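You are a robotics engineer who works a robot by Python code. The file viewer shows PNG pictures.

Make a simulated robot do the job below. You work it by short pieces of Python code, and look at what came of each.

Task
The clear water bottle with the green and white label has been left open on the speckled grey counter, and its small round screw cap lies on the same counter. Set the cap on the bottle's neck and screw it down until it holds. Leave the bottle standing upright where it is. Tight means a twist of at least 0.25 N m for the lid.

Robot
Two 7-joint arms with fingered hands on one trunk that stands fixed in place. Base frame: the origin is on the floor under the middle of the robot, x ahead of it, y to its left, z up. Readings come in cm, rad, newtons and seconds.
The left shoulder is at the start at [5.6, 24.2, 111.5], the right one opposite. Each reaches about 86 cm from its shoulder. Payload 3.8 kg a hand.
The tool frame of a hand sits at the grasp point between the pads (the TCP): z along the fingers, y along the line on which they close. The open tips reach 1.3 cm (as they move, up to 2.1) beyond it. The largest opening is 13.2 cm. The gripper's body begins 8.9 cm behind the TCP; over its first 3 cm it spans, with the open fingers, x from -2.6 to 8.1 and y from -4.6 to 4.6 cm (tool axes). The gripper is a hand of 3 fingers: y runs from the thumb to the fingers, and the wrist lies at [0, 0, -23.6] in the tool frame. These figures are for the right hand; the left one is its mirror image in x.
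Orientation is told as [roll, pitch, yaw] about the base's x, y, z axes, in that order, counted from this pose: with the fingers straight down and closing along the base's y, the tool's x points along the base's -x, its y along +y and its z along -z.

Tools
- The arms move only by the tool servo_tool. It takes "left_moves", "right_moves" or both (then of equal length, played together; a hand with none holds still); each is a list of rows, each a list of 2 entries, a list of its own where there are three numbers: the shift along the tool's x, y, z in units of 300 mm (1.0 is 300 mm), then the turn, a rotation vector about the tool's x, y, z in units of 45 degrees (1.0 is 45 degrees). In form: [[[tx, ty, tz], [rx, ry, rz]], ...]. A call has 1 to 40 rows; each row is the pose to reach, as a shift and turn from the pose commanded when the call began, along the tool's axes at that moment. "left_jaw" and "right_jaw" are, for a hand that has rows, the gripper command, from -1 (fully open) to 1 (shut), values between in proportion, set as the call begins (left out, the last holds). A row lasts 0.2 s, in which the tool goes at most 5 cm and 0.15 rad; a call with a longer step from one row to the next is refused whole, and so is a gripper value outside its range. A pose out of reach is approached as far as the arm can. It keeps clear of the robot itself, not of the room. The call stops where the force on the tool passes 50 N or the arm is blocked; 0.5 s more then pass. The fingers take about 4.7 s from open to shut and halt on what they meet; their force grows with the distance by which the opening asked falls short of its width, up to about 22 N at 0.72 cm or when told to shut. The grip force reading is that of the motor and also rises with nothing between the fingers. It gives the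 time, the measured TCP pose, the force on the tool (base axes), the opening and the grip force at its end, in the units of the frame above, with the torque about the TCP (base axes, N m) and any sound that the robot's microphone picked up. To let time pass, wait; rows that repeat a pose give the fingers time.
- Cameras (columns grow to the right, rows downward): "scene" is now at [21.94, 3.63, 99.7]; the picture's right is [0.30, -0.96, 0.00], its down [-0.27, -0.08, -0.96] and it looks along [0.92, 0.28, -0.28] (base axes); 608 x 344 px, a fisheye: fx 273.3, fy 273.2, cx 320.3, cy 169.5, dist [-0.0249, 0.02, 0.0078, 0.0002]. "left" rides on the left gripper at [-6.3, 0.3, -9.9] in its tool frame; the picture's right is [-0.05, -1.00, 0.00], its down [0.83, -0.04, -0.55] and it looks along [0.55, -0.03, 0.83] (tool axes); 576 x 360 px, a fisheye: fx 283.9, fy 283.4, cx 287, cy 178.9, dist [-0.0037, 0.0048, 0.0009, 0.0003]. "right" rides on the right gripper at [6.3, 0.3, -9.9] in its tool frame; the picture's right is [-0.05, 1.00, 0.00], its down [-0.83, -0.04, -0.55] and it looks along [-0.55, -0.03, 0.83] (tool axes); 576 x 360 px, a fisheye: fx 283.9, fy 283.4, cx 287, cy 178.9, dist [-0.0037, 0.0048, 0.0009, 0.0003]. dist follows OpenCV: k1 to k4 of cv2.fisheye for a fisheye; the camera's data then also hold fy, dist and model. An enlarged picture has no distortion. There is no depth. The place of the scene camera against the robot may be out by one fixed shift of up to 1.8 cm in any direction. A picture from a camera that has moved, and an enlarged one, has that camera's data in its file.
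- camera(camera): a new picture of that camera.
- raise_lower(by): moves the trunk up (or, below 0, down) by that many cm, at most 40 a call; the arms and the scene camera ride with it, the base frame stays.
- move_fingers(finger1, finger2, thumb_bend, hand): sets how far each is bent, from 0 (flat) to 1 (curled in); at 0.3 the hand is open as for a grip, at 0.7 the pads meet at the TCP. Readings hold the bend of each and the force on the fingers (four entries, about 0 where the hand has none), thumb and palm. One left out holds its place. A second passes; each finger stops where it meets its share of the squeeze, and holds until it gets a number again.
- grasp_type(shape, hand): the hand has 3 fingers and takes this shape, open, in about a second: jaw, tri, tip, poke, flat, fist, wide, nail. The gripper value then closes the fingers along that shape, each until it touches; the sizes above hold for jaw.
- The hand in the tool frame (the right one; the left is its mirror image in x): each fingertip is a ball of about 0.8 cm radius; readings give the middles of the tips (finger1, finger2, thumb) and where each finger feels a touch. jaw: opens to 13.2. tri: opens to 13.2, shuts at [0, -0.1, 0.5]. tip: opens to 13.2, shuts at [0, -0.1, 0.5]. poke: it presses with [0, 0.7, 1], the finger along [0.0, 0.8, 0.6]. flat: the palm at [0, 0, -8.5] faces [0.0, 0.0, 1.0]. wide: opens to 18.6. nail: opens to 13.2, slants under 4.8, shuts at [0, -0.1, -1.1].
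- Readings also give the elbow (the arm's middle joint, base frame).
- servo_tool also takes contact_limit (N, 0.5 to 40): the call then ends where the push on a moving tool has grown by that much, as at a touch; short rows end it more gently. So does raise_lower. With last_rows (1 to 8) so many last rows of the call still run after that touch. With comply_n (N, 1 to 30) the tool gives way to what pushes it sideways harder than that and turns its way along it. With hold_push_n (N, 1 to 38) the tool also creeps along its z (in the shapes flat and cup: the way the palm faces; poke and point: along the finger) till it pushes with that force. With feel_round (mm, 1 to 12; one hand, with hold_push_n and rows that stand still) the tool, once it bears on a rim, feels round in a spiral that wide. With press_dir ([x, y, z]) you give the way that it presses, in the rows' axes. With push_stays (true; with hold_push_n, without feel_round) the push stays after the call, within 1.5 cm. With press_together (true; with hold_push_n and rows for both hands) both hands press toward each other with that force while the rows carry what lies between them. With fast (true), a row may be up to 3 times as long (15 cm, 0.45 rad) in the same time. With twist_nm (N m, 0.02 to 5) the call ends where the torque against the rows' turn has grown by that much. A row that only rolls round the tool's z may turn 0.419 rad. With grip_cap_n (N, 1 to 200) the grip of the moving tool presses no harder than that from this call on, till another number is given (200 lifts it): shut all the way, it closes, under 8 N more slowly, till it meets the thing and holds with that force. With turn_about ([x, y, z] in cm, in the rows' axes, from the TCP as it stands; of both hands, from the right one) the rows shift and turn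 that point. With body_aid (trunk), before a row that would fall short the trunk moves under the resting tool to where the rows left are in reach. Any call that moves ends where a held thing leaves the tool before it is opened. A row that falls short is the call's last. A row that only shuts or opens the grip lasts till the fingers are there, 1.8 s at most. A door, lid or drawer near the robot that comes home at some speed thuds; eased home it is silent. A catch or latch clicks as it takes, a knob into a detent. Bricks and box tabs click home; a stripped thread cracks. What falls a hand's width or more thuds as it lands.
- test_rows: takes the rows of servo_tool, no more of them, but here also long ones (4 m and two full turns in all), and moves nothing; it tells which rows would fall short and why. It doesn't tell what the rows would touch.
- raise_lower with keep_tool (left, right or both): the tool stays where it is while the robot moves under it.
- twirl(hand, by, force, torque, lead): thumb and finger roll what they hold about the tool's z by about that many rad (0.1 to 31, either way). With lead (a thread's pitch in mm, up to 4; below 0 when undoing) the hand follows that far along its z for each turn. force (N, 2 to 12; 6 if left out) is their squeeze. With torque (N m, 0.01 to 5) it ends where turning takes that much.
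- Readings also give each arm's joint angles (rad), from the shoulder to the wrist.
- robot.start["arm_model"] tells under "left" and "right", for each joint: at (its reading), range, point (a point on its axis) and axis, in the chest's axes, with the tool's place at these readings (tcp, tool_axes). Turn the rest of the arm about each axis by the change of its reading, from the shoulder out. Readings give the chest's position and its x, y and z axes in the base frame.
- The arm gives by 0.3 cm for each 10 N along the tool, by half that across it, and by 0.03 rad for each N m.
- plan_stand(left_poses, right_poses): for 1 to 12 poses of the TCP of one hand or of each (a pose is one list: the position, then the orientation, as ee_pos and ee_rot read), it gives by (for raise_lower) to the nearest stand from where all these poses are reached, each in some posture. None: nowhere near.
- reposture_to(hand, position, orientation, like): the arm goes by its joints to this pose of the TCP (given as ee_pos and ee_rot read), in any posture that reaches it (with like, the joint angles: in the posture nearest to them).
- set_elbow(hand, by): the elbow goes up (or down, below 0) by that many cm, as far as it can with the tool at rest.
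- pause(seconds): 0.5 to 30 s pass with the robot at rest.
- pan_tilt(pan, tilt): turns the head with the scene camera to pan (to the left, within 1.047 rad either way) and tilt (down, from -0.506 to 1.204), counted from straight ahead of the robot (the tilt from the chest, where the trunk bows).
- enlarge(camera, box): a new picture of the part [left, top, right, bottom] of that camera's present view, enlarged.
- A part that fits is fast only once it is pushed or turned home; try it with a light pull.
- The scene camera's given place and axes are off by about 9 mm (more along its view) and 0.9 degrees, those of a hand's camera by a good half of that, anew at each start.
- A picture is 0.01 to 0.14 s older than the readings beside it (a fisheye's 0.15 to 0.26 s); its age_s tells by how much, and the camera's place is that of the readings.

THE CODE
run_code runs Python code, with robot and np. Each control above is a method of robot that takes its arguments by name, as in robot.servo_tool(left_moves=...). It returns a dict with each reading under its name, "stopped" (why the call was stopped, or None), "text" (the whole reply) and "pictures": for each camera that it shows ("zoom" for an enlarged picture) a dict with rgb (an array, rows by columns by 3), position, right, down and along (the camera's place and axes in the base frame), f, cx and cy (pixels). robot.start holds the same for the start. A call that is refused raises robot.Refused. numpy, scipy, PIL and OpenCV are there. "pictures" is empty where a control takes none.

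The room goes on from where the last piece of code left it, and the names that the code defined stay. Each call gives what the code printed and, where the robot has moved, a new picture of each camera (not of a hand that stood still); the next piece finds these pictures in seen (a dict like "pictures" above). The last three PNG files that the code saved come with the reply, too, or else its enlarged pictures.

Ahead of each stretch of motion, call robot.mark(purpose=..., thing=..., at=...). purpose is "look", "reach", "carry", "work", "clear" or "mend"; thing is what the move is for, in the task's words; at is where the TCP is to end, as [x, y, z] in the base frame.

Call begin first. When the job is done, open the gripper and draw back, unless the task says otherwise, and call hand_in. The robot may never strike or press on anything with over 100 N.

Request:
begin()

```text
The code runs in /workdir/runs/start0.
time_s: 0.0
left_ee_pos: [28.98, 33.02, 125.77]
left_ee_rot: [0.001, 0.0, -0.001]
left_wrist_force: [-0.1, -0.1, -0.4]
left_moment: [-0.01, 0.03, 0.0]
left_opening: 13.22
left_finger_force: 0.0
left_shape: jaw
left_bend: [0.3, 0.3, 0.3]
left_finger forces: [0.0, 0.0, 0.1, 0.0, 0.0, 0.0]
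left_fingertips: [[-1.21, 7.44, 0.52], [1.18, 7.39, 0.52], [0.01, -7.57, 0.47]]
left_joint angles: [0.621, 2.344, 0.45, 1.7, -0.63, 2.007, -0.948]
left_elbow: [7.03, 46.64, 134.59]
right_ee_pos: [37.17, 2.31, 122.13]
right_ee_rot: [0.003, -0.001, -0.003]
right_wrist_force: [-0.6, -0.1, -0.3]
right_moment: [-0.03, 0.01, 0.02]
right_opening: 13.19
right_finger_force: 0.0
right_shape: jaw
right_bend: [0.3, 0.3, 0.3]
right_finger forces: [0.0, 0.0, 0.1, 0.1, 0.0, 0.1]
right_fingertips: [[1.11, 7.43, 0.53], [-1.21, 7.43, 0.44], [0.02, -7.47, 0.42]]
right_joint angles: [2.424, 0.642, -1.002, 1.442, 2.1, -2.011, -0.012]
right_elbow: [33.93, -23.81, 131.57]
trunk travel left (down, up): [-42.0, 6.1]
chest position: [2.54, -0.01, 112.35]
chest axes: [[0.9347, -0.0002, -0.3556], [0.0002, 1.0, 0.0], [0.3556, -0.0001, 0.9347]]
head pan, tilt: [0.3, 0.283]
at 0 s; pictures: scene, right, left
```

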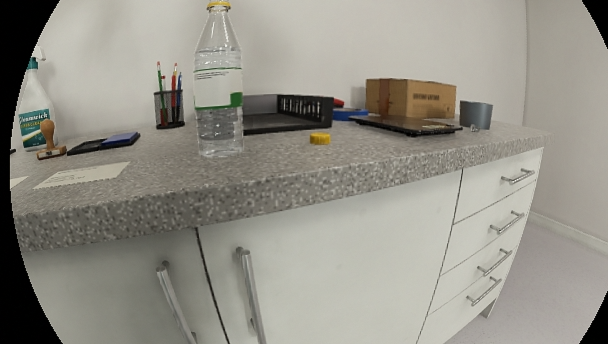

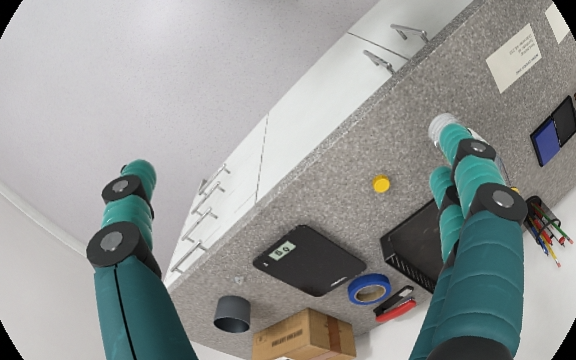

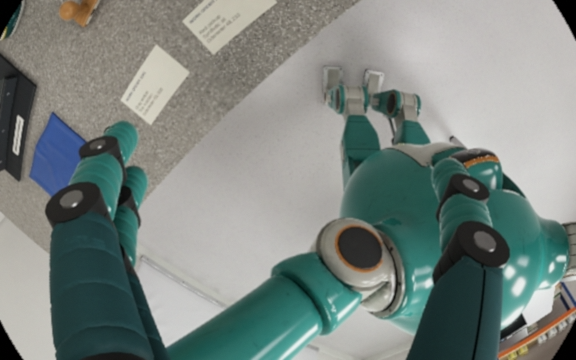

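```python
import json
s=robot.start
for k,v in s.items():
    if k not in('pictures','text'): print(k, v)
for k,p in s['pictures'].items():
    print(k,{a:(b if a!='rgb' else b.shape) for a,b in p.items()})
r=robot.enlarge(camera='scene',box=[150,0,350,170])
print(r['text']); 
z1=r['pictures']['zoom']
print({a:(b if a!='rgb' else b.shape) for a,b in z1.items()})
r=robot.enlarge(camera='right',box=[340,90,560,240])
z2=r['pictures']['zoom']
print({a:(b if a!='rgb' else b.shape) for a,b in z2.items()})
```

```text
stopped None
time_s 0.0
left_ee_pos [28.98, 33.02, 125.77]
left_ee_rot [0.001, 0.0, -0.001]
left_wrist_force [-0.1, -0.1, -0.4]
left_moment [-0.01, 0.03, 0.0]
left_opening 13.22
left_finger_force 0.0
left_shape jaw
left_bend [0.3, 0.3, 0.3]
left_finger forces [0.0, 0.0, 0.1, 0.0, 0.0, 0.0]
left_fingertips [[-1.21, 7.44, 0.52], [1.18, 7.39, 0.52], [0.01, -7.57, 0.47]]
left_joint angles [0.621, 2.344, 0.45, 1.7, -0.63, 2.007, -0.948]
left_elbow [7.03, 46.64, 134.59]
right_ee_pos [37.17, 2.31, 122.13]
right_ee_rot [0.003, -0.001, -0.003]
right_wrist_force [-0.6, -0.1, -0.3]
right_moment [-0.03, 0.01, 0.02]
right_opening 13.19
right_finger_force 0.0
right_shape jaw
right_bend [0.3, 0.3, 0.3]
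right_finger forces [0.0, 0.0, 0.1, 0.1, 0.0, 0.1]
right_fingertips [[1.11, 7.43, 0.53], [-1.21, 7.43, 0.44], [0.02, -7.47, 0.42]]
right_joint angles [2.424, 0.642, -1.002, 1.442, 2.1, -2.011, -0.012]
right_elbow [33.93, -23.81, 131.57]
trunk travel left (down, up) [-42.0, 6.1]
chest position [2.54, -0.01, 112.35]
chest axes [[0.9347, -0.0002, -0.3556], [0.0002, 1.0, 0.0], [0.3556, -0.0001, 0.9347]]
head pan, tilt [0.3, 0.283]
arm_model {'left': {'at': [0.62116, 2.3445, 0.44977, 1.69995, -0.63024, 2.00713, -0.94719], 'range': [[-1.15192, 2.96706], [-0.40143, 2.56563], [-2.56563, 2.56563], [0.03491, 2.51327], [-2.86234, 2.86234], [-2.00713, 2.00713], [-3.00197, 3.00197]], 'point': [[2.0, 17.39, 0.0], [3.19, 24.18, 0.36], [0.62, 31.34, 6.34], [-3.87, 46.76, 22.47], [0.66, 43.73, 30.82], [11.53, 33.02, 44.11], [13.49, 33.02, 38.97]], 'axis': [[0.0, -0.9553, -0.2955], [0.8133, -0.172, 0.5559], [0.2654, -0.7405, -0.6174], [0.8199, 0.5103, -0.2595], [-0.5372, 0.529, -0.657], [0.5457, 0.8119, 0.2075], [-0.3558, 0.0003, 0.9346]], 'slides': [False, False, False, False, False, False, False], 'tcp': [19.94, 33.02, 22.02], 'tool_axes': [[-0.9346, -0.0001, -0.3558], [0.0, 1.0, -0.0003], [0.3558, -0.0003, -0.9346]]}, 'right': {'at': [2.42426, 0.64246, -1.00199, 1.44217, 2.09893, -2.0101, -0.01274], 'range': [[-1.15192, 2.96706], [-0.40143, 2.56563], [-2.56563, 2.56563], [0.03491, 2.51327], [-2.86234, 2.86234], [-2.00713, 2.00713], [-3.00197, 3.00197]], 'point': [[2.0, -17.39, 0.0], [3.34, -23.23, 3.42], [9.33, -24.31, 10.94], [22.65, -24.07, 29.39], [23.23, -16.14, 35.4], [20.43, 2.15, 43.59], [22.38, 2.16, 38.45]], 'axis': [[0.0, -0.9553, 0.2955], [0.7535, -0.1943, -0.628], [0.6192, -0.111, 0.7773], [-0.7538, -0.3612, 0.5489], [-0.1387, 0.904, 0.4045], [0.9346, -0.0156, 0.3553], [0.3553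, 0.0023, -0.9347]], 'slides': [False, False, False, False, False, False, False], 'tcp': [28.83, 2.21, 21.5], 'tool_axes': [[-0.9347, 0.0028, -0.3553], [0.0018, 1.0, 0.0032], [0.3553, 0.0023, -0.9347]]}}
scene {'position': array([21.94,  3.63, 99.7 ]), 'right': array([ 0.2961, -0.9552,  0.    ]), 'down': array([-0.2659, -0.0824, -0.9605]), 'along': array([ 0.9174,  0.2844, -0.2783]), 'f': 273.3, 'cx': 320.3, 'cy': 169.5, 'fy': 273.2, 'dist': array([-0.0249,  0.02  ,  0.0078,  0.0002]), 'model': 'fisheye', 'age_s': 0.241, 'rgb': (344, 608, 3)}
right {'position': array([ 30.87,   2.4 , 132.01]), 'right': array([0.0557, 0.9985, 0.0018]), 'down': array([ 0.8298, -0.0473,  0.556 ]), 'along': array([ 0.5553, -0.0294, -0.8311]), 'f': 283.9, 'cx': 287.0, 'cy': 178.9, 'fy': 283.4, 'dist': array([-0.0037,  0.0048,  0.0009,  0.0003]), 'model': 'fisheye', 'age_s': 0.201, 'rgb': (360, 576, 3)}
left {'position': array([ 35.26,  33.39, 135.7 ]), 'right': array([ 0.0512, -0.9987,  0.0016]), 'down': array([-0.8304, -0.0416,  0.5556]), 'along': array([-0.5549, -0.0298, -0.8314]), 'f': 283.9, 'cx': 287.0, 'cy': 178.9, 'fy': 283.4, 'dist': array([-0.0037,  0.0048,  0.0009,  0.0003]), 'model': 'fisheye', 'age_s': 0.231, 'rgb': (360, 576, 3)}
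2.25 times; it has an f, cx and cy of its own
{'position': array([21.94,  3.63, 99.7 ]), 'right': array([ 0.2961, -0.9552,  0.    ]), 'down': array([-0.2659, -0.0824, -0.9605]), 'along': array([ 0.9174,  0.2844, -0.2783]), 'f': 615.3, 'cx': 529.7, 'cy': 567.0, 'age_s': 0.241, 'rgb': (608, 608, 3)}
{'position': array([ 30.87,   2.4 , 132.01]), 'right': array([0.0557, 0.9985, 0.0018]), 'down': array([ 0.8298, -0.0473,  0.556 ]), 'along': array([ 0.5553, -0.0294, -0.8311]), 'f': 436.2, 'cx': -82.7, 'cy': 323.6, 'age_s': 0.201, 'rgb': (576, 576, 3)}
at 0 s; pictures: 002_zoom.png, 003_zoom.png
```

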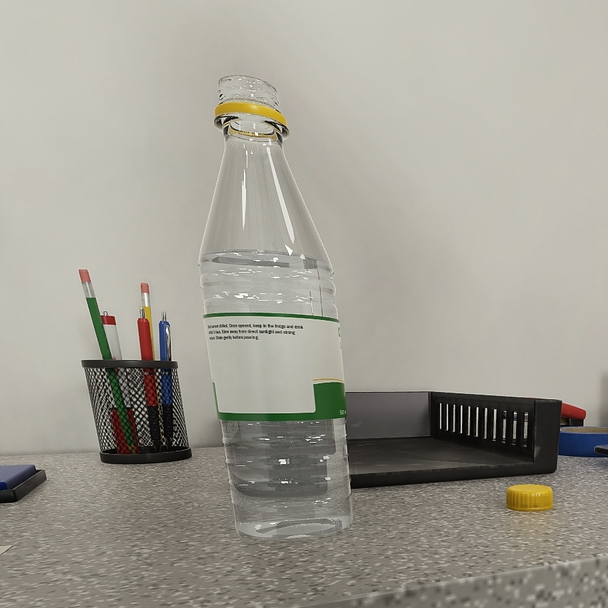

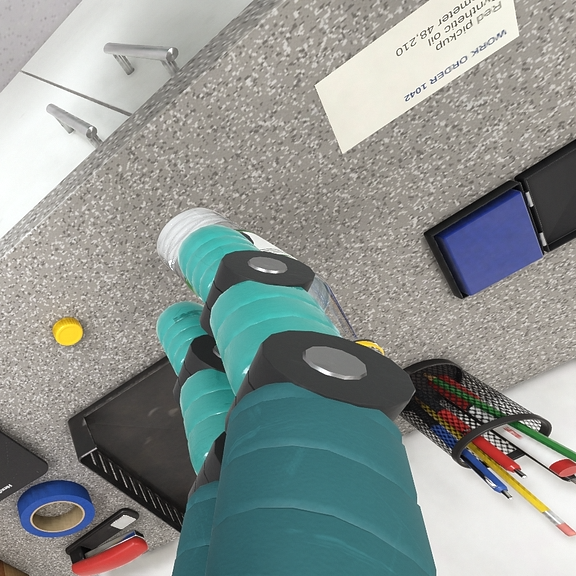

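```python
import cv2
from PIL import Image
from scipy.spatial.transform import Rotation as Rot
def ray(p,u,v):
    if 'dist' in p and p.get('model')=='fisheye':
        K=np.array([[p['f'],0,p['cx']],[0,p['fy'],p['cy']],[0,0,1.]])
        xd=(u-p['cx'])/p['f']; yd=(v-p['cy'])/p['fy']; td=np.hypot(xd,yd); k=p['dist']; t=td
        for _ in range(30):
            t-= (t*(1+k[0]*t**2+k[1]*t**4+k[2]*t**6+k[3]*t**8)-td)/(1+3*k[0]*t**2+5*k[1]*t**4+7*k[2]*t**6+9*k[3]*t**8)
        d=np.array([np.sin(t)*xd/max(td,1e-9),np.sin(t)*yd/max(td,1e-9),np.cos(t)])
    else:
        d=np.array([(u-p['cx'])/p['f'],(v-p['cy'])/p.get('fy',p['f']),1.])
    d=d[0]*np.array(p['right'])+d[1]*np.array(p['down'])+d[2]*np.array(p['along'])
    return np.array(p['position'],float),d/np.linalg.norm(d)
def proj(p,X):
    d=np.array(X,float)-p['position']; x,y,z=d@p['right'],d@p['down'],d@p['along']
    if 'dist' in p and p.get('model')=='fisheye':
        r=np.hypot(x,y); t=np.arctan2(r,z); k=p['dist']; td=t*(1+k[0]*t**2+k[1]*t**4+k[2]*t**6+k[3]*t**8)
        return np.array([p['cx']+p['f']*td*x/r,p['cy']+p['fy']*td*y/r])
    return np.array([p['cx']+p['f']*x/z,p['cy']+p.get('fy',p['f'])*y/z])
def tri(rays):
    A=np.zeros((3,3));b=np.zeros(3)
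    for o,d in rays:
        M=np.eye(3)-np.outer(d,d);A+=M;b+=M@o
    X=np.linalg.solve(A,b)
    return X,[round(float(np.linalg.norm(np.cross(X-o,d))),2) for o,d in rays]
def onz(r,z):
    o,d=r; return o+d*(z-o[2])/d[2]
np.set_printoptions(precision=3,suppress=True)
print('cap',tri([ray(z1,529.5,489),ray(z2,68,333)]))
print('ring',tri([ray(z1,251,113),ray(z2,368,352)]))
print('base',tri([ray(z1,294,527),ray(z2,190,240)]))
def zoom(cam,box,name=None):
    p=robot.enlarge(camera=cam,box=[int(b) for b in box])['pictures']['zoom']
    if name: Image.fromarray(p['rgb']).save(name)
    return p
z3=zoom('scene',[295,115,345,160])
z4=zoom('right',[356,160,406,210])
z5=zoom('scene',[190,0,250,40])
for z in(z3,z4,z5): print(z['f'],z['cx'],z['cy'],z['rgb'].shape)
```

```text
cap (array([58.683, 16.071, 93.781]), [1.01, 1.01])
ring (array([ 48.228,  26.14 , 112.044]), [1.35, 1.35])
base (array([49.483, 26.875, 92.562]), [1.01, 1.01])
2268.1 306.0 573.7 (608, 608, 3)
2148.7 -459.5 238.1 (576, 576, 3)
1876.4 1147.0 1546.8 (608, 608, 3)
at 0 s; pictures: 004_zoom.png, 005_zoom.png, 006_zoom.png
```

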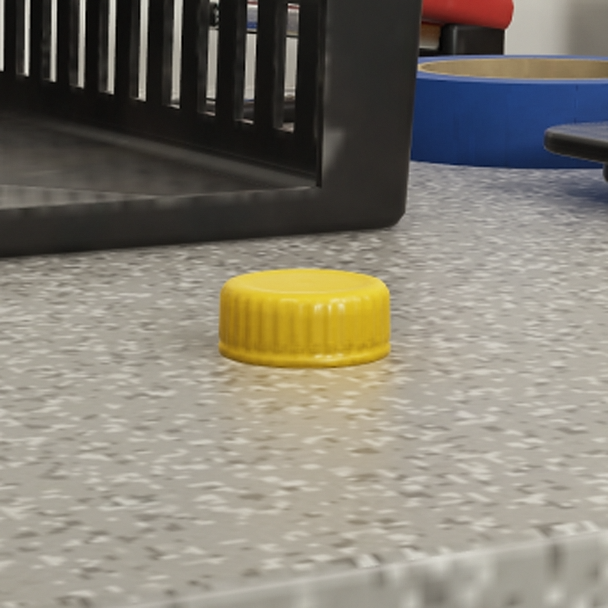

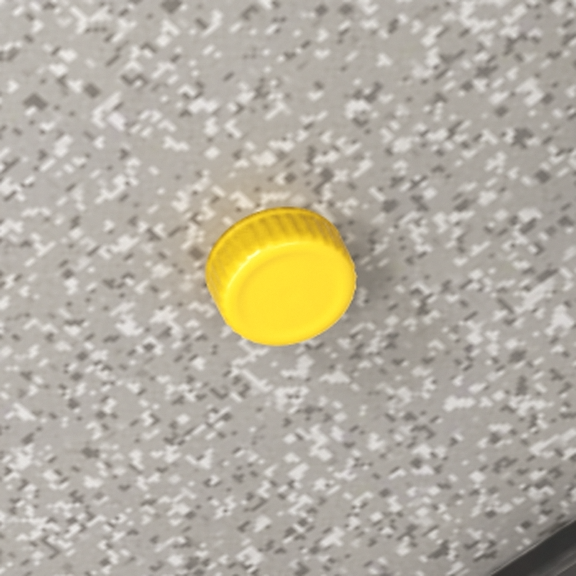

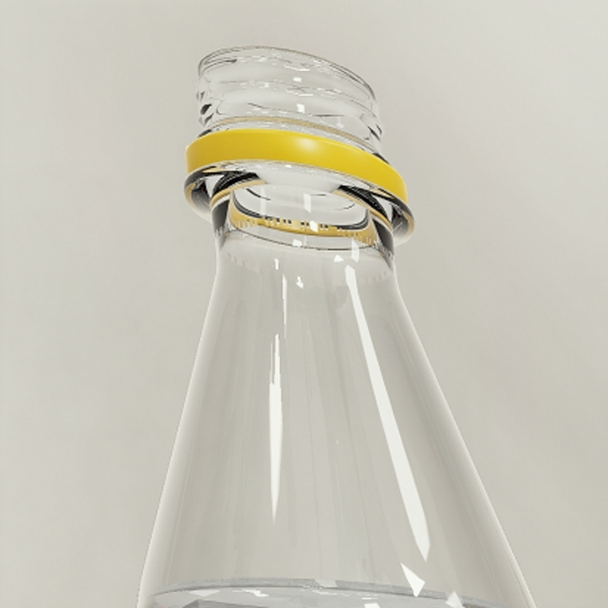

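```python
S=s['pictures']
for k in S: Image.fromarray(S[k]['rgb']).resize((S[k]['rgb'].shape[1]*2,S[k]['rgb'].shape[0]*2),Image.LANCZOS).save(f'start_{k}.png')
print('cap top',tri([ray(z3,304,283),ray(z4,289,294)]))
for zc in (91,92,93):
    print(zc,'edge R',[onz(ray(S['right'],*q),zc)[:2] for q in [(470,5),(392,75),(256,205),(168,288)]])
    print('   edge L',[onz(ray(S['left'],*q),zc)[:2] for q in [(358,0),(250,95),(140,218)]])
    print('   paper R',[onz(ray(S['right'],*q),zc)[:2] for q in [(486,60),(501,93),(541,58),(529,23)]])
    print('   paper L',[onz(ray(S['left'],*q),zc)[:2] for q in [(151,124),(121,99),(157,45),(189,72)]])
    print('   tray R',[onz(ray(S['right'],*q),zc)[:2] for q in [(380,238),(433,199)]], 'cap',onz(ray(z4,289,294),zc+1.2),'base',onz(ray(z2,195,243),zc))
AM=s['arm_model']
def chest(r): return np.array(r['chest position']),np.array(r['chest axes']).T
def fk(h,q,r,full=False):
    m=AM[h]; T=np.eye(4); pts=[]
    for i in range(7):
        a=np.array(m['axis'][i]);a/=np.linalg.norm(a);p=np.array(m['point'][i])
        pts.append(T[:3,:3]@p+T[:3,3])
        Rm=Rot.from_rotvec(a*(q[i]-m['at'][i])).as_matrix()
        Ti=np.eye(4);Ti[:3,:3]=Rm;Ti[:3,3]=p-Rm@p; T=T@Ti
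    c,C=chest(r)
    P=c+C@(T[:3,:3]@np.array(m['tcp'])+T[:3,3]); Rr=C@T[:3,:3]@np.array(m['tool_axes']).T
    if full: return P,Rr,np.array([c+C@p for p in pts])
    return P,Rr
for h in('left','right'):
    print(fk(h,s[h+'_joint angles'],s,True))
```

```text
cap top (array([58.937, 16.202, 93.799]), [1.04, 1.04])
91 edge R [array([27.707, 30.825]), array([40.303, 17.823]), array([63.801, -5.151]), array([ 92.502, -33.725])]
   edge L [array([38.263, 22.801]), array([21.569, 38.649]), array([-7.29, 65.53])]
   paper R [array([36.379, 35.286]), array([41.943, 40.237]), array([33.918, 49.587]), array([28.074, 44.736])]
   paper L [array([16.224, 57.161]), array([21.354, 62.748]), array([30.51 , 54.192]), array([25.567, 48.793])]
   tray R [array([74.697, 20.058]), array([64.844, 30.163])] cap [59.961 17.875 92.2  ] base [50.104 29.442 91.   ]
92 edge R [array([27.784, 30.132]), array([40.073, 17.446]), array([62.998, -4.967]), array([ 90.999, -32.844])]
   edge L [array([38.196, 23.038]), array([21.875, 38.532]), array([-6.338, 64.811])]
   paper R [array([36.245, 34.484]), array([41.673, 39.315]), array([33.844, 48.437]), array([28.142, 43.704])]
   paper L [array([16.65 , 56.629]), array([21.665, 62.092]), array([30.617, 53.726]), array([25.784, 48.449])]
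   tray R [array([73.629, 19.627]), array([64.016, 29.486])] cap [59.23  17.486 93.2  ] base [49.635 28.783 92.   ]
93 edge R [array([27.861, 29.439]), array([39.843, 17.07 ]), array([62.195, -4.783]), array([ 89.496, -31.963])]
   edge L [array([38.129, 23.275]), array([22.182, 38.414]), array([-5.386, 64.092])]
   paper R [array([36.111, 33.682]), array([41.403, 38.392]), array([33.769, 47.286]), array([28.21 , 42.672])]
   paper L [array([17.076, 56.097]), array([21.976, 61.435]), array([30.723, 53.261]), array([26.   , 48.104])]
   tray R [array([72.56 , 19.197]), array([63.187, 28.809])] cap [58.499 17.097 94.2  ] base [49.166 28.123 93.   ]
(array([ 29.016,  32.999, 125.835]), array([[-1.   ,  0.001,  0.   ],
       [ 0.001,  1.   , -0.001],
       [-0.   , -0.001, -1.   ]]), array([[  4.413,  17.38 , 111.639],
       [  5.654,  24.169, 111.552],
       [  5.382,  31.332, 118.052],
       [  6.929,  46.759, 134.718],
       [ 14.131,  43.728, 140.913],
       [ 29.014,  33.014, 149.473],
       [ 29.017,  33.011, 143.971]]))
(array([ 37.108,   2.183, 122.179]), array([[-1.   ,  0.003, -0.002],
       [ 0.003,  1.   ,  0.001],
       [ 0.002,  0.001, -1.   ]]), array([[  4.406, -17.4  , 111.639],
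       [  6.874, -23.241, 114.359],
       [ 15.148, -24.319, 119.255],
       [ 34.164, -24.074, 131.757],
       [ 36.845, -16.144, 137.166],
       [ 37.144,   2.148, 145.814],
       [ 37.131,   2.152, 140.316]]))
at 0 s; pictures: start_scene.png, start_right.png, start_left.png
```

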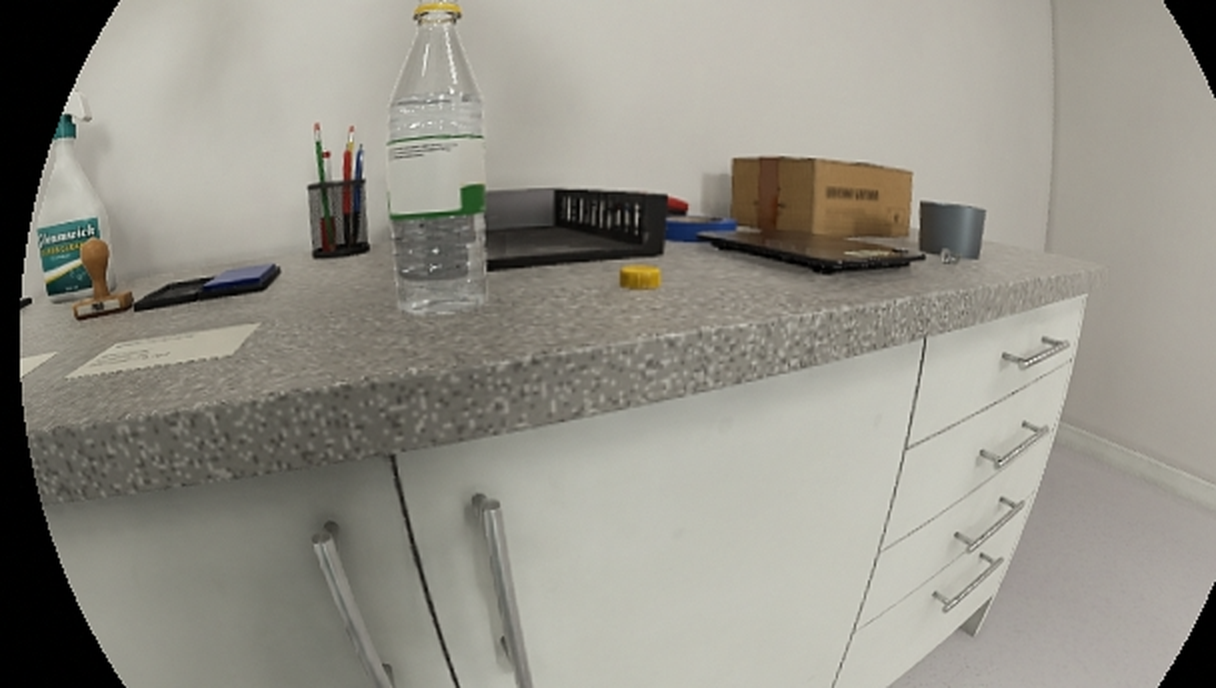

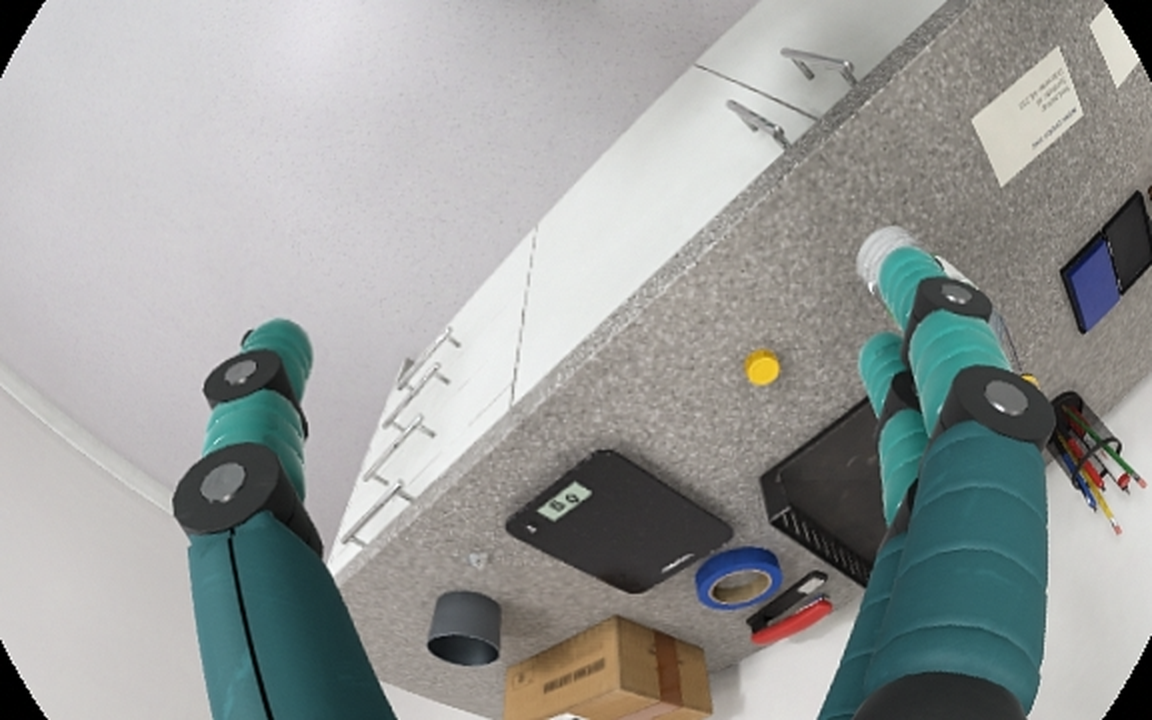

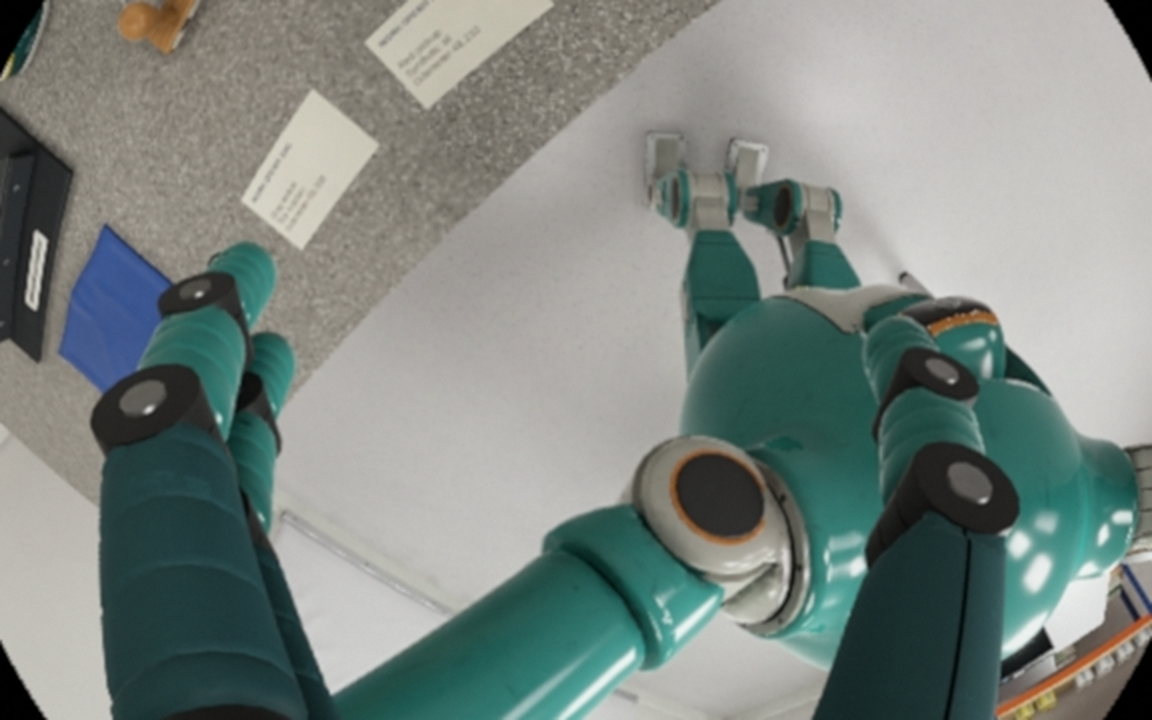

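```python
print(tri([ray(S['left'],213.8,54.3),ray(S['right'],529.3,22.8)]))
print(tri([ray(S['left'],182.7,21.3),ray(S['right'],541.3,58.3)]))
print(tri([ray(S['left'],276.3,2.5),ray(S['right'],485.8,59.8)]))
from scipy.optimize import least_squares
R0=np.diag([-1.,1,-1])
def Rrpy(rpy): return Rot.from_euler('xyz',rpy).as_matrix()@R0
def rpyR(R): return Rot.from_matrix(R@R0.T).as_euler('xyz')
def Rdown(yawdeg): return Rrpy([0,0,np.radians(yawdeg)])
def Rside(head,pitch=0):
    h=np.radians(head);p=np.radians(pitch)
    z=np.array([np.cos(h)*np.cos(p),np.sin(h)*np.cos(p),-np.sin(p)]); y=np.array([np.sin(h),-np.cos(h),0]); x=np.cross(y,z)
    return np.c_[x,y,z]
def ik(h,P,R,q0,r,elb=None,w=0.02):
    rg=np.array(AM[h]['range']); q0=np.clip(q0,rg[:,0]+1e-3,rg[:,1]-1e-3)
    def f(q):
        p,Rr,pts=fk(h,q,r,True)
        e=[*(p-P),*(30*Rot.from_matrix(Rr@R.T).as_rotvec()),*(w*(q-q0))]
        if elb is not None: e+=list(0.01*(pts[3]-elb))
        return e
    o=least_squares(f,q0,bounds=(rg[:,0],rg[:,1]))
    return o.x,np.linalg.norm(o.fun[:6])
def segd(a,b,p):
    t=np.clip((p-a)@(b-a)/((b-a)@(b-a)),0,1);return np.linalg.norm(a+t*(b-a)-p)
ql=np.array(s['left_joint angles']);qr=np.array(s['right_joint angles'])
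top=np.array([49,27,114.])
for name,P in (('cap',np.array([59,17,94.])),('neck',np.array([49,27,115.5]))):
  for elb in (None,np.array([30,20,160]),np.array([30,40,150]),np.array([30,55,140])):
    q,e=ik('left',P,Rdown(0),ql,s,elb)
    pts=fk('left',q,s,True)[2]
    print(name,q,round(e,3),'elbow',pts[3],pts[4],'d',round(segd(pts[3],pts[5],top),1))
print()
rng=np.random.default_rng(0)
for head in (50,65,80):
    q,e=ik('right',np.array([49,27,101.]),Rside(head),qr,s)
    pts=fk('right',q,s,True)[2]
    print(head,q,round(e,3),pts[3],pts[5])
```

```text
(array([28.245, 44.433, 91.31 ]), [0.21, 0.21])
(array([34.012, 49.406, 91.238]), [0.07, 0.07])
(array([36.502, 34.987, 91.284]), [0.19, 0.19])
cap [-1.127  2.566  1.571  1.569 -1.33   1.276 -0.772] 8.289 elbow [ 28.184  42.876 121.073] [ 36.909  38.071 120.595] d 4.5
cap [-1.126  2.566  1.57   1.569 -1.33   1.275 -0.772] 8.289 elbow [ 28.183  42.874 121.081] [ 36.908  38.07  120.601] d 4.5
cap [-1.127  2.566  1.57   1.569 -1.33   1.275 -0.772] 8.289 elbow [ 28.183  42.874 121.078] [ 36.908  38.07  120.599] d 4.5
cap [-1.127  2.566  1.571  1.569 -1.33   1.275 -0.772] 8.289 elbow [ 28.184  42.875 121.075] [ 36.908  38.071 120.597] d 4.5
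neck [-0.449  2.566  1.147  1.307 -0.909  1.738 -1.015] 0.0 elbow [ 23.099  40.338 132.397] [ 32.051  37.527 135.774] d 24.5
neck [-0.448  2.566  1.145  1.307 -0.909  1.737 -1.015] 0.005 elbow [ 23.089  40.337 132.408] [ 32.042  37.526 135.782] d 24.5
neck [-0.449  2.566  1.146  1.307 -0.909  1.738 -1.015] 0.003 elbow [ 23.094  40.337 132.402] [ 32.047  37.526 135.778] d 24.5
neck [-0.541  2.547  1.298  1.305 -0.982  1.787 -0.979] 0.001 elbow [ 23.798  40.972 131.146] [ 32.597  38.024 134.795] d 24.2

50 [ 1.488  0.276 -1.234  1.772  2.808  0.869 -0.158] 0.0 [ 36.029 -20.827  98.67 ] [ 33.804   8.9   101.003]
65 [ 1.597  0.421 -1.321  1.722  2.764  0.494  0.076] 0.0 [ 37.878 -24.23  102.989] [ 39.008   5.583 101.003]
80 [ 1.557  0.441 -1.224  1.562  2.476  0.022  0.334] 0.0 [ 37.579 -25.241 102.195] [ 44.892   3.726 101.004]
at 0 s; pictures: none, as the robot has not moved
```

```python
top=np.array([49.8,28.5,113.])
def sols(h,P,R,r,n=60):
    rg=np.array(AM[h]['range']);out=[]
    for i in range(n):
        q,e=ik(h,P,R,rng.uniform(rg[:,0],rg[:,1]),r,w=0.01)
        if e<0.05: out.append(q)
    return out
import time;t=time.time()
for name,P in (('cap',np.array([59.7,17.5,93.3])),('neck',np.array([49.8,28.5,114.5]))):
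    o=sols('left',P,Rdown(0),s,40)
    o.sort(key=lambda q:q[0])
    for q in o:
        pts=fk('left',q,s,True)[2]
        print(name,q.round(2),'elbow',pts[3].round(1),pts[4].round(1),'d',round(min(segd(pts[3],pts[4],top),segd(pts[4],pts[5],top)),1))
print(time.time()-t)
```

```text
cap [ 1.52  0.68 -0.57  1.28 -2.03  2.01 -0.86] elbow [ 37.1  33.4 105.6] [ 45.8  29.4 108.4] d 3.3
cap [ 1.52  0.68 -0.57  1.28  1.11 -2.01  2.28] elbow [ 37.1  33.4 105.6] [ 45.8  29.4 108.4] d 3.3
cap [ 1.52  0.68 -0.57  1.28 -2.03  2.01 -0.86] elbow [ 37.1  33.4 105.6] [ 45.8  29.4 108.4] d 3.3
cap [ 1.53  0.69 -0.58  1.28 -2.02  2.   -0.86] elbow [ 37.1  33.5 105.8] [ 45.8  29.5 108.6] d 3.1
cap [ 1.63  0.8  -0.84  1.29  1.34 -1.85  2.34] elbow [ 37.   35.5 109.5] [ 45.7  31.1 111.4] d 1.0
cap [ 1.7   0.85 -0.99  1.29 -1.68  1.76 -0.78] elbow [ 36.9  36.2 111.8] [ 45.7  31.6 113.2] d 1.4
cap [ 1.78 -0.26  1.15  1.29 -1.1  -2.01  1.09] elbow [ 34.    7.2 105.6] [ 43.4   9.1 108.4] d 14.5
cap [ 1.78 -0.26  1.15  1.29  2.04  2.01 -2.05] elbow [ 34.    7.2 105.6] [ 43.4   9.1 108.4] d 14.5
cap [ 1.82  0.9  -1.21  1.29  1.61 -1.63  2.36] elbow [ 36.7  36.5 115. ] [ 45.5  31.9 115.7] d 3.1
cap [ 1.85  0.92 -1.28  1.3  -1.49  1.6  -0.78] elbow [ 36.7  36.5 116. ] [ 45.5  31.9 116.4] d 3.6
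cap [ 1.87 -0.29  1.31  1.3   1.93  1.93 -2.09] elbow [ 33.8   6.  107.5] [ 43.2   8.2 109.9] d 14.7
cap [ 2.    0.93 -1.55  1.3  -1.33  1.46 -0.8 ] elbow [ 36.4  36.  119.5] [ 45.2  31.5 119.2] d 5.6
cap [ 2.03  0.93 -1.61  1.3   1.85 -1.43  2.33] elbow [ 36.3  35.8 120.3] [ 45.2  31.3 119.8] d 6.1
cap [ 2.05  0.93 -1.64  1.3  -1.27  1.41 -0.82] elbow [ 36.2  35.7 120.7] [ 45.1  31.2 120.1] d 6.3
cap [ 2.06  0.93 -1.66  1.3  -1.26  1.4  -0.82] elbow [ 36.2  35.6 121. ] [ 45.1  31.1 120.3] d 6.5
cap [ 2.2   0.91 -1.91  1.29  2.05 -1.28  2.27] elbow [ 35.9  34.1 124.1] [ 44.8  30.  122.7] d 8.2
cap [ 2.23 -0.27  1.96  1.29 -1.64 -1.58  1.01] elbow [ 33.    4.1 116.3] [ 42.6   6.7 116.7] d 15.1
cap [ 2.35  0.84 -2.2   1.29 -0.86  1.15 -0.97] elbow [ 35.4  31.4 127.4] [ 44.5  27.9 125.3] d 10.1
cap [ 2.47 -0.09  2.48  1.28 -2.03 -1.29  1.09] elbow [ 32.8   6.4 124. ] [ 42.5   8.5 122.6] d 15.1
cap [ 2.5  -0.05  2.57  1.28  1.03  1.24 -2.02] elbow [ 32.9   7.3 125.3] [ 42.5   9.1 123.6] d 15.1
neck [-0.43  2.57  1.06  1.29  2.25 -1.7   2.07] elbow [ 23.   40.4 132.5] [ 32.2  38.  135.5] d 24.9
neck [-0.43  2.57  1.06  1.29  2.25 -1.7   2.07] elbow [ 23.   40.4 132.5] [ 32.2  38.  135.5] d 24.9
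neck [-0.43  2.57  1.06  1.29  2.25 -1.7   2.07] elbow [ 23.   40.4 132.5] [ 32.2  38.  135.5] d 24.9
neck [-0.43  2.57  1.06  1.29  2.25 -1.7   2.07] elbow [ 23.   40.4 132.5] [ 32.2  38.  135.5] d 24.9
neck [-0.43  2.57  1.06  1.29  2.25 -1.7   2.07] elbow [ 23.   40.4 132.5] [ 32.2  38.  135.5] d 24.9
neck [-0.43  2.57  1.06  1.29  2.25 -1.7   2.07] elbow [ 23.   40.4 132.5] [ 32.2  38.  135.5] d 24.9
neck [-0.43  2.57  1.06  1.29 -0.89  1.7  -1.07] elbow [ 23.   40.4 132.5] [ 32.1  38.  135.5] d 24.9
neck [-0.43  2.57  1.06  1.29 -0.89  1.7  -1.07] elbow [ 23.   40.4 132.5] [ 32.1  38.  135.5] d 24.9
neck [-0.43  2.57  1.06  1.29 -0.89  1.7  -1.07] elbow [ 23.   40.4 132.5] [ 32.1  38.  135.5] d 24.9
neck [-0.43  2.57  1.06  1.29 -0.89  1.7  -1.07] elbow [ 23.   40.4 132.5] [ 32.1  38.  135.5] d 24.9
neck [-0.43  2.57  1.06  1.29 -0.89  1.7  -1.07] elbow [ 23.   40.4 132.5] [ 32.1  38.  135.5] d 24.9
neck [ 2.09  1.31 -1.1   1.5   1.88 -2.01  2.34] elbow [ 28.7  44.9 124.7] [ 36.6  41.2 129.6] d 22.8
neck [ 2.09  1.31 -1.1   1.5   1.88 -2.01  2.34] elbow [ 28.7  44.9 124.7] [ 36.6  41.2 129.6] d 22.8
neck [ 2.09  1.31 -1.1   1.5   1.88 -2.01  2.34] elbow [ 28.7  44.9 124.7] [ 36.6  41.2 129.6] d 22.8
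neck [ 2.09  1.31 -1.1   1.5  -1.26  2.01 -0.81] elbow [ 28.7  44.9 124.7] [ 36.6  41.2 129.6] d 22.8
neck [ 2.09  1.31 -1.1   1.5  -1.26  2.01 -0.81] elbow [ 28.7  44.9 124.7] [ 36.6  41.2 129.6] d 22.8
neck [ 2.09  1.31 -1.1   1.5  -1.26  2.01 -0.81] elbow [ 28.7  44.9 124.7] [ 36.6  41.2 129.6] d 22.8
neck [ 2.09  1.31 -1.1   1.5  -1.26  2.01 -0.81] elbow [ 28.7  44.9 124.7] [ 36.6  41.2 129.6] d 22.8
neck [ 2.09  1.31 -1.1   1.5  -1.26  2.01 -0.81] elbow [ 28.7  44.9 124.7] [ 36.6  41.2 129.6] d 22.8
neck [ 2.33  1.35 -1.46  1.5  -1.14  1.86 -0.86] elbow [ 26.7  44.7 128.4] [ 35.1  41.1 132.3] d 24.1
neck [ 2.36  1.35 -1.52  1.5   2.01 -1.85  2.27] elbow [ 26.4  44.6 128.8] [ 34.9  41.  132.6] d 24.2
neck [ 2.4  -0.09  1.58  1.5  -1.86 -2.01  0.56] elbow [ 33.2   7.5 124.8] [ 40.   13.  129.6] d 22.8
neck [ 2.4  -0.09  1.58  1.5  -1.86 -2.01  0.56] elbow [ 33.2   7.5 124.8] [ 40.   13.  129.6] d 22.8
neck [ 2.4  -0.09  1.58  1.5  -1.86 -2.01  0.56] elbow [ 33.2   7.5 124.8] [ 40.   13.  129.6] d 22.8
neck [ 2.4  -0.09  1.58  1.5  -1.86 -2.01  0.56] elbow [ 33.2   7.5 124.8] [ 40.   13.  129.6] d 22.8
neck [ 2.4  -0.09  1.58  1.5   1.28  2.01 -2.58] elbow [ 33.2   7.5 124.8] [ 40.   13.  129.6] d 22.8
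neck [ 2.46 -0.08  1.67  1.5  -1.91 -1.95  0.58] elbow [ 32.4   7.3 126.3] [ 39.4  12.8 130.7] d 23.4
neck [ 2.49  1.35 -1.72  1.5   2.08 -1.77  2.23] elbow [ 25.4  44.1 130.7] [ 34.1  40.6 134. ] d 24.6
neck [ 2.55  1.34 -1.81  1.5  -1.03  1.74 -0.93] elbow [ 25.   43.8 131.6] [ 33.8  40.4 134.7] d 24.8
neck [ 2.61 -0.05  1.9   1.5   1.09  1.8  -2.49] elbow [ 30.3   7.3 130.2] [ 37.8  12.8 133.6] d 24.5
neck [ 2.85  0.09  2.28  1.49  0.82  1.55 -2.32] elbow [ 26.5   9.9 136.6] [ 35.   14.7 138.5] d 25.1
neck [ 2.95  1.17 -2.48  1.49  2.41 -1.49  2.01] elbow [ 21.9  39.3 138.3] [ 31.5  37.  139.7] d 25.1
neck [ 2.97  1.16 -2.52  1.49 -0.71  1.48 -1.15] elbow [ 21.8  38.9 138.7] [ 31.4  36.7 140. ] d 25.1
neck [ 2.97  1.16 -2.52  1.49 -0.71  1.48 -1.15] elbow [ 21.8  38.9 138.7] [ 31.4  36.7 140. ] d 25.1
neck [ 2.97  0.23  2.52  1.49 -2.53 -1.42  0.98] elbow [ 24.2  13.2 140.1] [ 33.2  17.3 141.1] d 25.1
12.191985130310059
at 0 s; pictures: none, as the robot has not moved
```

```python
def pose(r,h): return np.array(r[h+'_ee_pos'],float),Rrpy(r[h+'_ee_rot'])
def torows(P0,R0_,path):
    rows=[];prev=np.zeros(3)
    for P,R in path:
        t=R0_.T@(np.array(P)-P0)/30
        rv=Rot.from_matrix(R0_.T@R).as_rotvec(); a=np.linalg.norm(rv)
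        if a>1e-6:
            c=[rv/a*(a+2*np.pi*k) for k in(-2,-1,0,1)]; rv=min(c,key=lambda v:np.linalg.norm(v-prev))
        prev=rv
        rows.append([[float(x) for x in t],[float(x) for x in rv/(np.pi/4)]])
    return rows
def ease(n,k=0.5):
    u=np.arange(1,n+1)/n; return (1-k)*u+k*(3*u**2-2*u**3)
def slerp(Ra,Rb,u): return Ra@Rot.from_rotvec(u*Rot.from_matrix(Ra.T@Rb).as_rotvec()).as_matrix()
def bez(ps,u):
    ps=[np.array(p,float) for p in ps]
    while len(ps)>1: ps=[a*(1-u)+b*u for a,b in zip(ps,ps[1:])]
    return ps[0]
PL,RL=pose(s,'left');PR,RR=pose(s,'right')
# left by servo in the present posture
path=[(bez([PL,[55,22,128],[60,17,124],[59.7,17.5,100]],u),Rdown(210*u)) for u in ease(32,0.3)]+[(np.array([59.7,17.5,z]),Rdown(210)) for z in(97,93.3)]
print(robot.test_rows(left_moves=torows(PL,RL,path))['text'])
B=np.array([49.8,28.5,101.])
for head in(55,65,75):
    Rg=Rside(head);Pp=B-15*Rg[:,2]
    path=[(bez([PR,Pp],u),slerp(RR,Rg,u)) for u in ease(22)]+[(Pp+(B-Pp)*u,Rg) for u in ease(6)]
    print(head,robot.test_rows(right_moves=torows(PR,RR,path))['text'])
for z in(120,112,104,93.3):
  for q3 in(-2.45,):
    q0=np.array([2.6,0.8,q3,1.3,-0.7,1.2,2.6])
    for _ in range(3):
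        q,e=ik('left',np.array([59.7,17.5,z]),Rdown(210),q0,s); q0=q.copy();q0[2]=q3
    pts=fk('left',q,s,True)[2];print(z,q,e,pts[3],segd(pts[4],pts[5],top))
    if z in(120,112):
      for u in np.linspace(0,1,11):
        P,R,pts=fk('left',ql+(q-ql)*u,s,True);print('   ',round(u,1),P.round(1),R[:,2].round(2),pts[3].round(1),round(segd(P,pts[5],top),1))
```

```text
left hand would fall short: row 8, 9, 10, 11, 12, 13, 14, 15, 16, 17, 18, 19, 20, 21, 22, 23, 24, 25, 26, 27, 28, 29, 30, 31, 32, 33, 34 (row 8: joint 2, 6 at its end (1 is at the shoulder); short by 0.8 cm and 0.052 rad; another posture of the arm reaches the last pose; with body_aid the robot looks for a place from which the rows are in reach)
left fingertips at the last pose, as now bent (base frame): [[62.4, 10.5, 92.9], [64.5, 11.7, 92.9], [56.0, 24.0, 92.9]]
55 every row is in reach
right fingertips at the last pose, as now bent (base frame): [[56.1, 24.5, 102.2], [56.1, 24.5, 99.8], [43.8, 33.0, 101.0]]
65 every row is in reach
right fingertips at the last pose, as now bent (base frame): [[56.6, 25.7, 102.2], [56.6, 25.7, 99.8], [43.1, 31.9, 101.0]]
75 every row is in reach
right fingertips at the last pose, as now bent (base frame): [[57.0, 27.0, 102.2], [57.0, 26.9, 99.8], [42.6, 30.7, 101.0]]
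120 [ 2.661  0.646 -2.42   0.643 -0.472  1.773  2.371] 3.6107425272756865e-07 [ 31.789  24.02  135.081] 28.607759165488527
    0.0 [ 29.   33.  125.8] [ 0. -0. -1.] [  6.9  46.8 134.7] 24.8
    0.1 [ 31.2  37.4 124.4] [ 0.01 -0.28 -0.96] [  7.2  50.7 130.1] 23.6
    0.2 [ 34.4  39.9 121.4] [-0.01 -0.51 -0.86] [  9.6  53.2 125.5] 20.9
    0.3 [ 38.6  39.9 117.8] [-0.06 -0.66 -0.75] [ 13.6  54.1 121.5] 16.7
    0.4 [ 43.1  37.4 114.2] [-0.15 -0.74 -0.65] [ 18.7  53.2 119. ] 11.2
    0.5 [ 47.2  33.  111.2] [-0.25 -0.76 -0.61] [ 24.1  50.7 118.3] 5.5
    0.6 [ 50.6  27.8 109.2] [-0.33 -0.7  -0.63] [ 28.9  46.7 119.4] 3.0
    0.7 [ 53.2  23.2 108.3] [-0.37 -0.6  -0.71] [ 32.5  41.6 122.1] 5.9
    0.8 [ 55.6  19.9 109.3] [-0.34 -0.44 -0.83] [ 34.4  35.9 126. ] 9.9
    0.9 [ 57.9  18.2 112.8] [-0.22 -0.24 -0.95] [ 34.1  29.9 130.5] 13.1
    1.0 [ 59.7  17.5 120. ] [-0.  0. -1.] [ 31.8  24.  135.1] 16.4
112 [ 2.662  0.739 -2.421  0.994 -0.517  1.496  2.466] 3.4537454477506045e-07 [ 31.335  26.99  135.292] 24.482198833572227
    0.0 [ 29.   33.  125.8] [ 0. -0. -1.] [  6.9  46.8 134.7] 24.8
    0.1 [ 31.3  36.7 124. ] [ 0.02 -0.26 -0.97] [  7.1  50.5 130.3] 23.0
    0.2 [ 34.6  38.5 120.9] [ 0.01 -0.47 -0.88] [  9.2  53.1 125.9] 19.8
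    0.3 [ 38.7  37.9 117.3] [-0.04 -0.63 -0.78] [ 12.9  54.1 122.1] 15.2
    0.4 [ 43.   34.9 113.8] [-0.11 -0.71 -0.69] [ 17.7  53.4 119.7] 9.4
    0.5 [ 46.8  30.2 110.7] [-0.2  -0.73 -0.65] [ 22.8  51.3 118.9] 4.1
    0.6 [ 49.7  24.8 108.2] [-0.28 -0.68 -0.67] [ 27.6  47.8 119.8] 1.8
    0.7 [ 51.9  20.1 106.3] [-0.32 -0.58 -0.75] [ 31.2  43.2 122.4] 6.0
    0.8 [ 54.1  17.1 105.6] [-0.3  -0.43 -0.85] [ 33.2  38.  126.2] 10.2
    0.9 [ 56.7  16.3 107.1] [-0.19 -0.23 -0.95] [ 33.3  32.5 130.7] 13.4
    1.0 [ 59.7  17.5 112. ] [-0.  0. -1.] [ 31.3  27.  135.3] 14.8
104 [ 2.594  0.769 -2.424  1.178 -0.568  1.286  2.526] 3.24073696255284e-07 [ 32.443  28.286 133.597] 18.798720014261065
93.3 [ 2.447  0.749 -2.429  1.285 -0.633  1.053  2.579] 2.886537476430751e-07 [ 34.955  28.558 129.593] 11.493481543645188
at 0 s; pictures: scene
```

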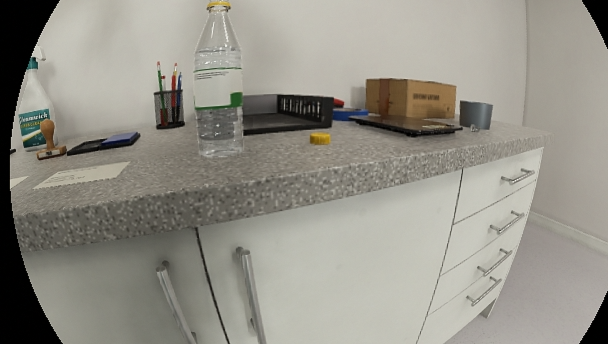

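```python
def handpts(h,P,R,op=8.4):
    sx=1 if h=='right' else -1
    L=[[x,y,z] for x in(-2.2,2.2) for y in(-op,0,op) for z in(1.3,-3)]+[[sx*x,y,z] for x in(-2.8,3,8.5) for y in(-4.6,0,4.6) for z in(-8.5,-13)]
    return np.array(L)@R.T+P
def bottle_d(X,b=top):
    X=np.atleast_2d(X);r=np.hypot(X[:,0]-b[0],X[:,1]-b[1]);best=np.full(len(X),1e9)
    for z in np.linspace(91.3,b[2],23):
        rad=np.interp(z,[91,105,110.5,120],[3.3,3.3,1.6,1.6])
        best=np.minimum(best,np.hypot(np.maximum(r-rad,0),X[:,2]-z))
    return best.min()
RH=handpts('right',PR,RR)
for E in ([40,30,126],[42,28,128],[44,26,128],[46,24,128],[44,26,131],[48,24,130],[42,24,126],[50,22,128]):
  for q3 in(-1.8,-2.1,-2.35):
    q0=np.array([2.7,1.1,q3,1.4,-0.7,1.6,2.6])
    for _ in range(4):
        q,e=ik('left',np.array(E,float),Rdown(210),q0,s); q0=q.copy();q0[2]=q3
    dm=[];zm=[];dl=[];dr=[]
    for u in np.linspace(0,1,21):
        P,R,pts=fk('left',ql+(q-ql)*u,s,True);H=handpts('left',P,R);dm.append(bottle_d(H));zm.append(P[2]);dl.append(segd(PL,np.array(E,float),P))
        dr.append(np.linalg.norm(H[:,None]-RH[None],axis=2).min())
    print(E,q.round(2),round(e,2),'bottle',round(min(dm),1),'zmin',round(min(zm),1),'line',round(max(dl),1),'right',round(min(dr),1),pts[3].round(1))
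```

```text
[40, 30, 126] [ 2.93  1.43 -1.9   1.53 -0.88  2.01  2.79] 0.0 bottle 10.3 zmin 120.4 line 8.6 right 10.8 [ 18.5  45.1 135.4]
[40, 30, 126] [ 2.97  1.42 -1.95  1.53 -0.87  1.99  2.78] 0.0 bottle 10.1 zmin 120.3 line 8.6 right 10.7 [ 18.2  45.  135.7]
[40, 30, 126] [ 2.97  1.42 -1.95  1.53 -0.87  1.99  2.78] 0.0 bottle 10.1 zmin 120.3 line 8.6 right 10.7 [ 18.2  45.  135.7]
[42, 28, 128] [ 2.94  1.31 -1.94  1.39 -0.86  2.01  2.75] 0.0 bottle 8.6 zmin 120.6 line 9.3 right 9.3 [ 19.9  42.2 137.3]
[42, 28, 128] [ 2.97  1.3  -1.98  1.39 -0.84  1.99  2.74] 0.0 bottle 8.1 zmin 120.4 line 9.3 right 9.1 [ 19.6  42.  137.7]
[42, 28, 128] [ 2.97  1.3  -1.98  1.39 -0.84  1.99  2.74] 0.0 bottle 8.1 zmin 120.4 line 9.3 right 9.1 [ 19.6  42.  137.7]
[44, 26, 128] [ 2.86  1.24 -1.86  1.32 -0.87  2.01  2.76] 0.0 bottle 7.5 zmin 120.4 line 9.9 right 8.3 [ 22.1  40.5 137.3]
[44, 26, 128] [ 2.97  1.21 -2.05  1.32 -0.8   1.94  2.7 ] 0.0 bottle 5.4 zmin 119.8 line 9.8 right 7.6 [ 20.6  39.6 138.9]
[44, 26, 128] [ 2.97  1.21 -2.05  1.32 -0.8   1.94  2.7 ] 0.0 bottle 5.4 zmin 119.8 line 9.8 right 7.6 [ 20.6  39.6 138.9]
[46, 24, 128] [ 2.8   1.16 -1.81  1.24 -0.89  2.01  2.76] 0.0 bottle 6.3 zmin 120.1 line 10.6 right 8.0 [ 24.   38.4 137.4]
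[46, 24, 128] [ 2.95  1.12 -2.1   1.23 -0.76  1.91  2.67] 0.0 bottle 3.2 zmin 119.2 line 10.4 right 6.9 [ 21.9  37.1 139.7]
[46, 24, 128] [ 2.97  1.11 -2.13  1.23 -0.75  1.9   2.66] 0.0 bottle 2.9 zmin 119.1 line 10.4 right 6.8 [ 21.7  36.9 139.9]
[44, 26, 131] [ 2.97  1.17 -2.02  1.2  -0.8   2.01  2.67] 0.56 bottle 6.2 zmin 120.5 line 10.6 right 8.1 [ 21.   38.3 139.5]
[44, 26, 131] [ 2.97  1.17 -2.02  1.2  -0.8   2.01  2.67] 0.56 bottle 6.2 zmin 120.5 line 10.6 right 8.1 [ 21.   38.3 139.5]
[44, 26, 131] [ 2.97  1.17 -2.02  1.2  -0.8   2.01  2.67] 0.56 bottle 6.2 zmin 120.5 line 10.6 right 8.1 [ 21.   38.3 139.5]
[48, 24, 130] [ 2.87  1.05 -1.99  1.03 -0.82  2.01  2.61] 0.0 bottle 5.0 zmin 119.3 line 11.9 right 8.9 [ 24.2  35.  139.2]
[48, 24, 130] [ 2.91  1.03 -2.1   1.03 -0.76  1.98  2.57] 0.0 bottle 3.8 zmin 118.8 line 11.9 right 8.4 [ 23.5  34.4 140. ]
[48, 24, 130] [ 2.97  1.   -2.24  1.03 -0.68  1.94  2.53] 0.0 bottle 2.4 zmin 118.2 line 11.9 right 7.9 [ 22.7  33.6 140.9]
[42, 24, 126] [ 2.85  1.29 -1.81  1.48 -0.85  1.95  2.89] 0.0 bottle 6.8 zmin 120.3 line 8.9 right 6.0 [ 21.6  41.6 136.7]
[42, 24, 126] [ 2.97  1.26 -2.    1.48 -0.79  1.89  2.83] 0.0 bottle 5.0 zmin 119.9 line 8.9 right 5.5 [ 20.1  40.9 138.3]
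[42, 24, 126] [ 2.97  1.26 -2.    1.48 -0.79  1.89  2.83] 0.0 bottle 5.0 zmin 119.9 line 8.9 right 5.5 [ 20.1  40.9 138.3]
[50, 22, 128] [ 2.74  1.02 -1.81  1.02 -0.91  2.01  2.67] 0.0 bottle 5.1 zmin 118.9 line 12.3 right 8.6 [ 26.8  34.4 137.4]
[50, 22, 128] [ 2.86  0.98 -2.1   1.02 -0.75  1.92  2.59] 0.0 bottle 2.8 zmin 117.8 line 12.0 right 8.4 [ 25.   33.1 139.5]
[50, 22, 128] [ 2.95  0.92 -2.34  1.02 -0.6   1.85  2.5 ] 0.0 bottle 0.7 zmin 116.7 line 11.9 right 6.9 [ 23.7  31.4 141. ]
at 0 s; pictures: none, as the robot has not moved
```

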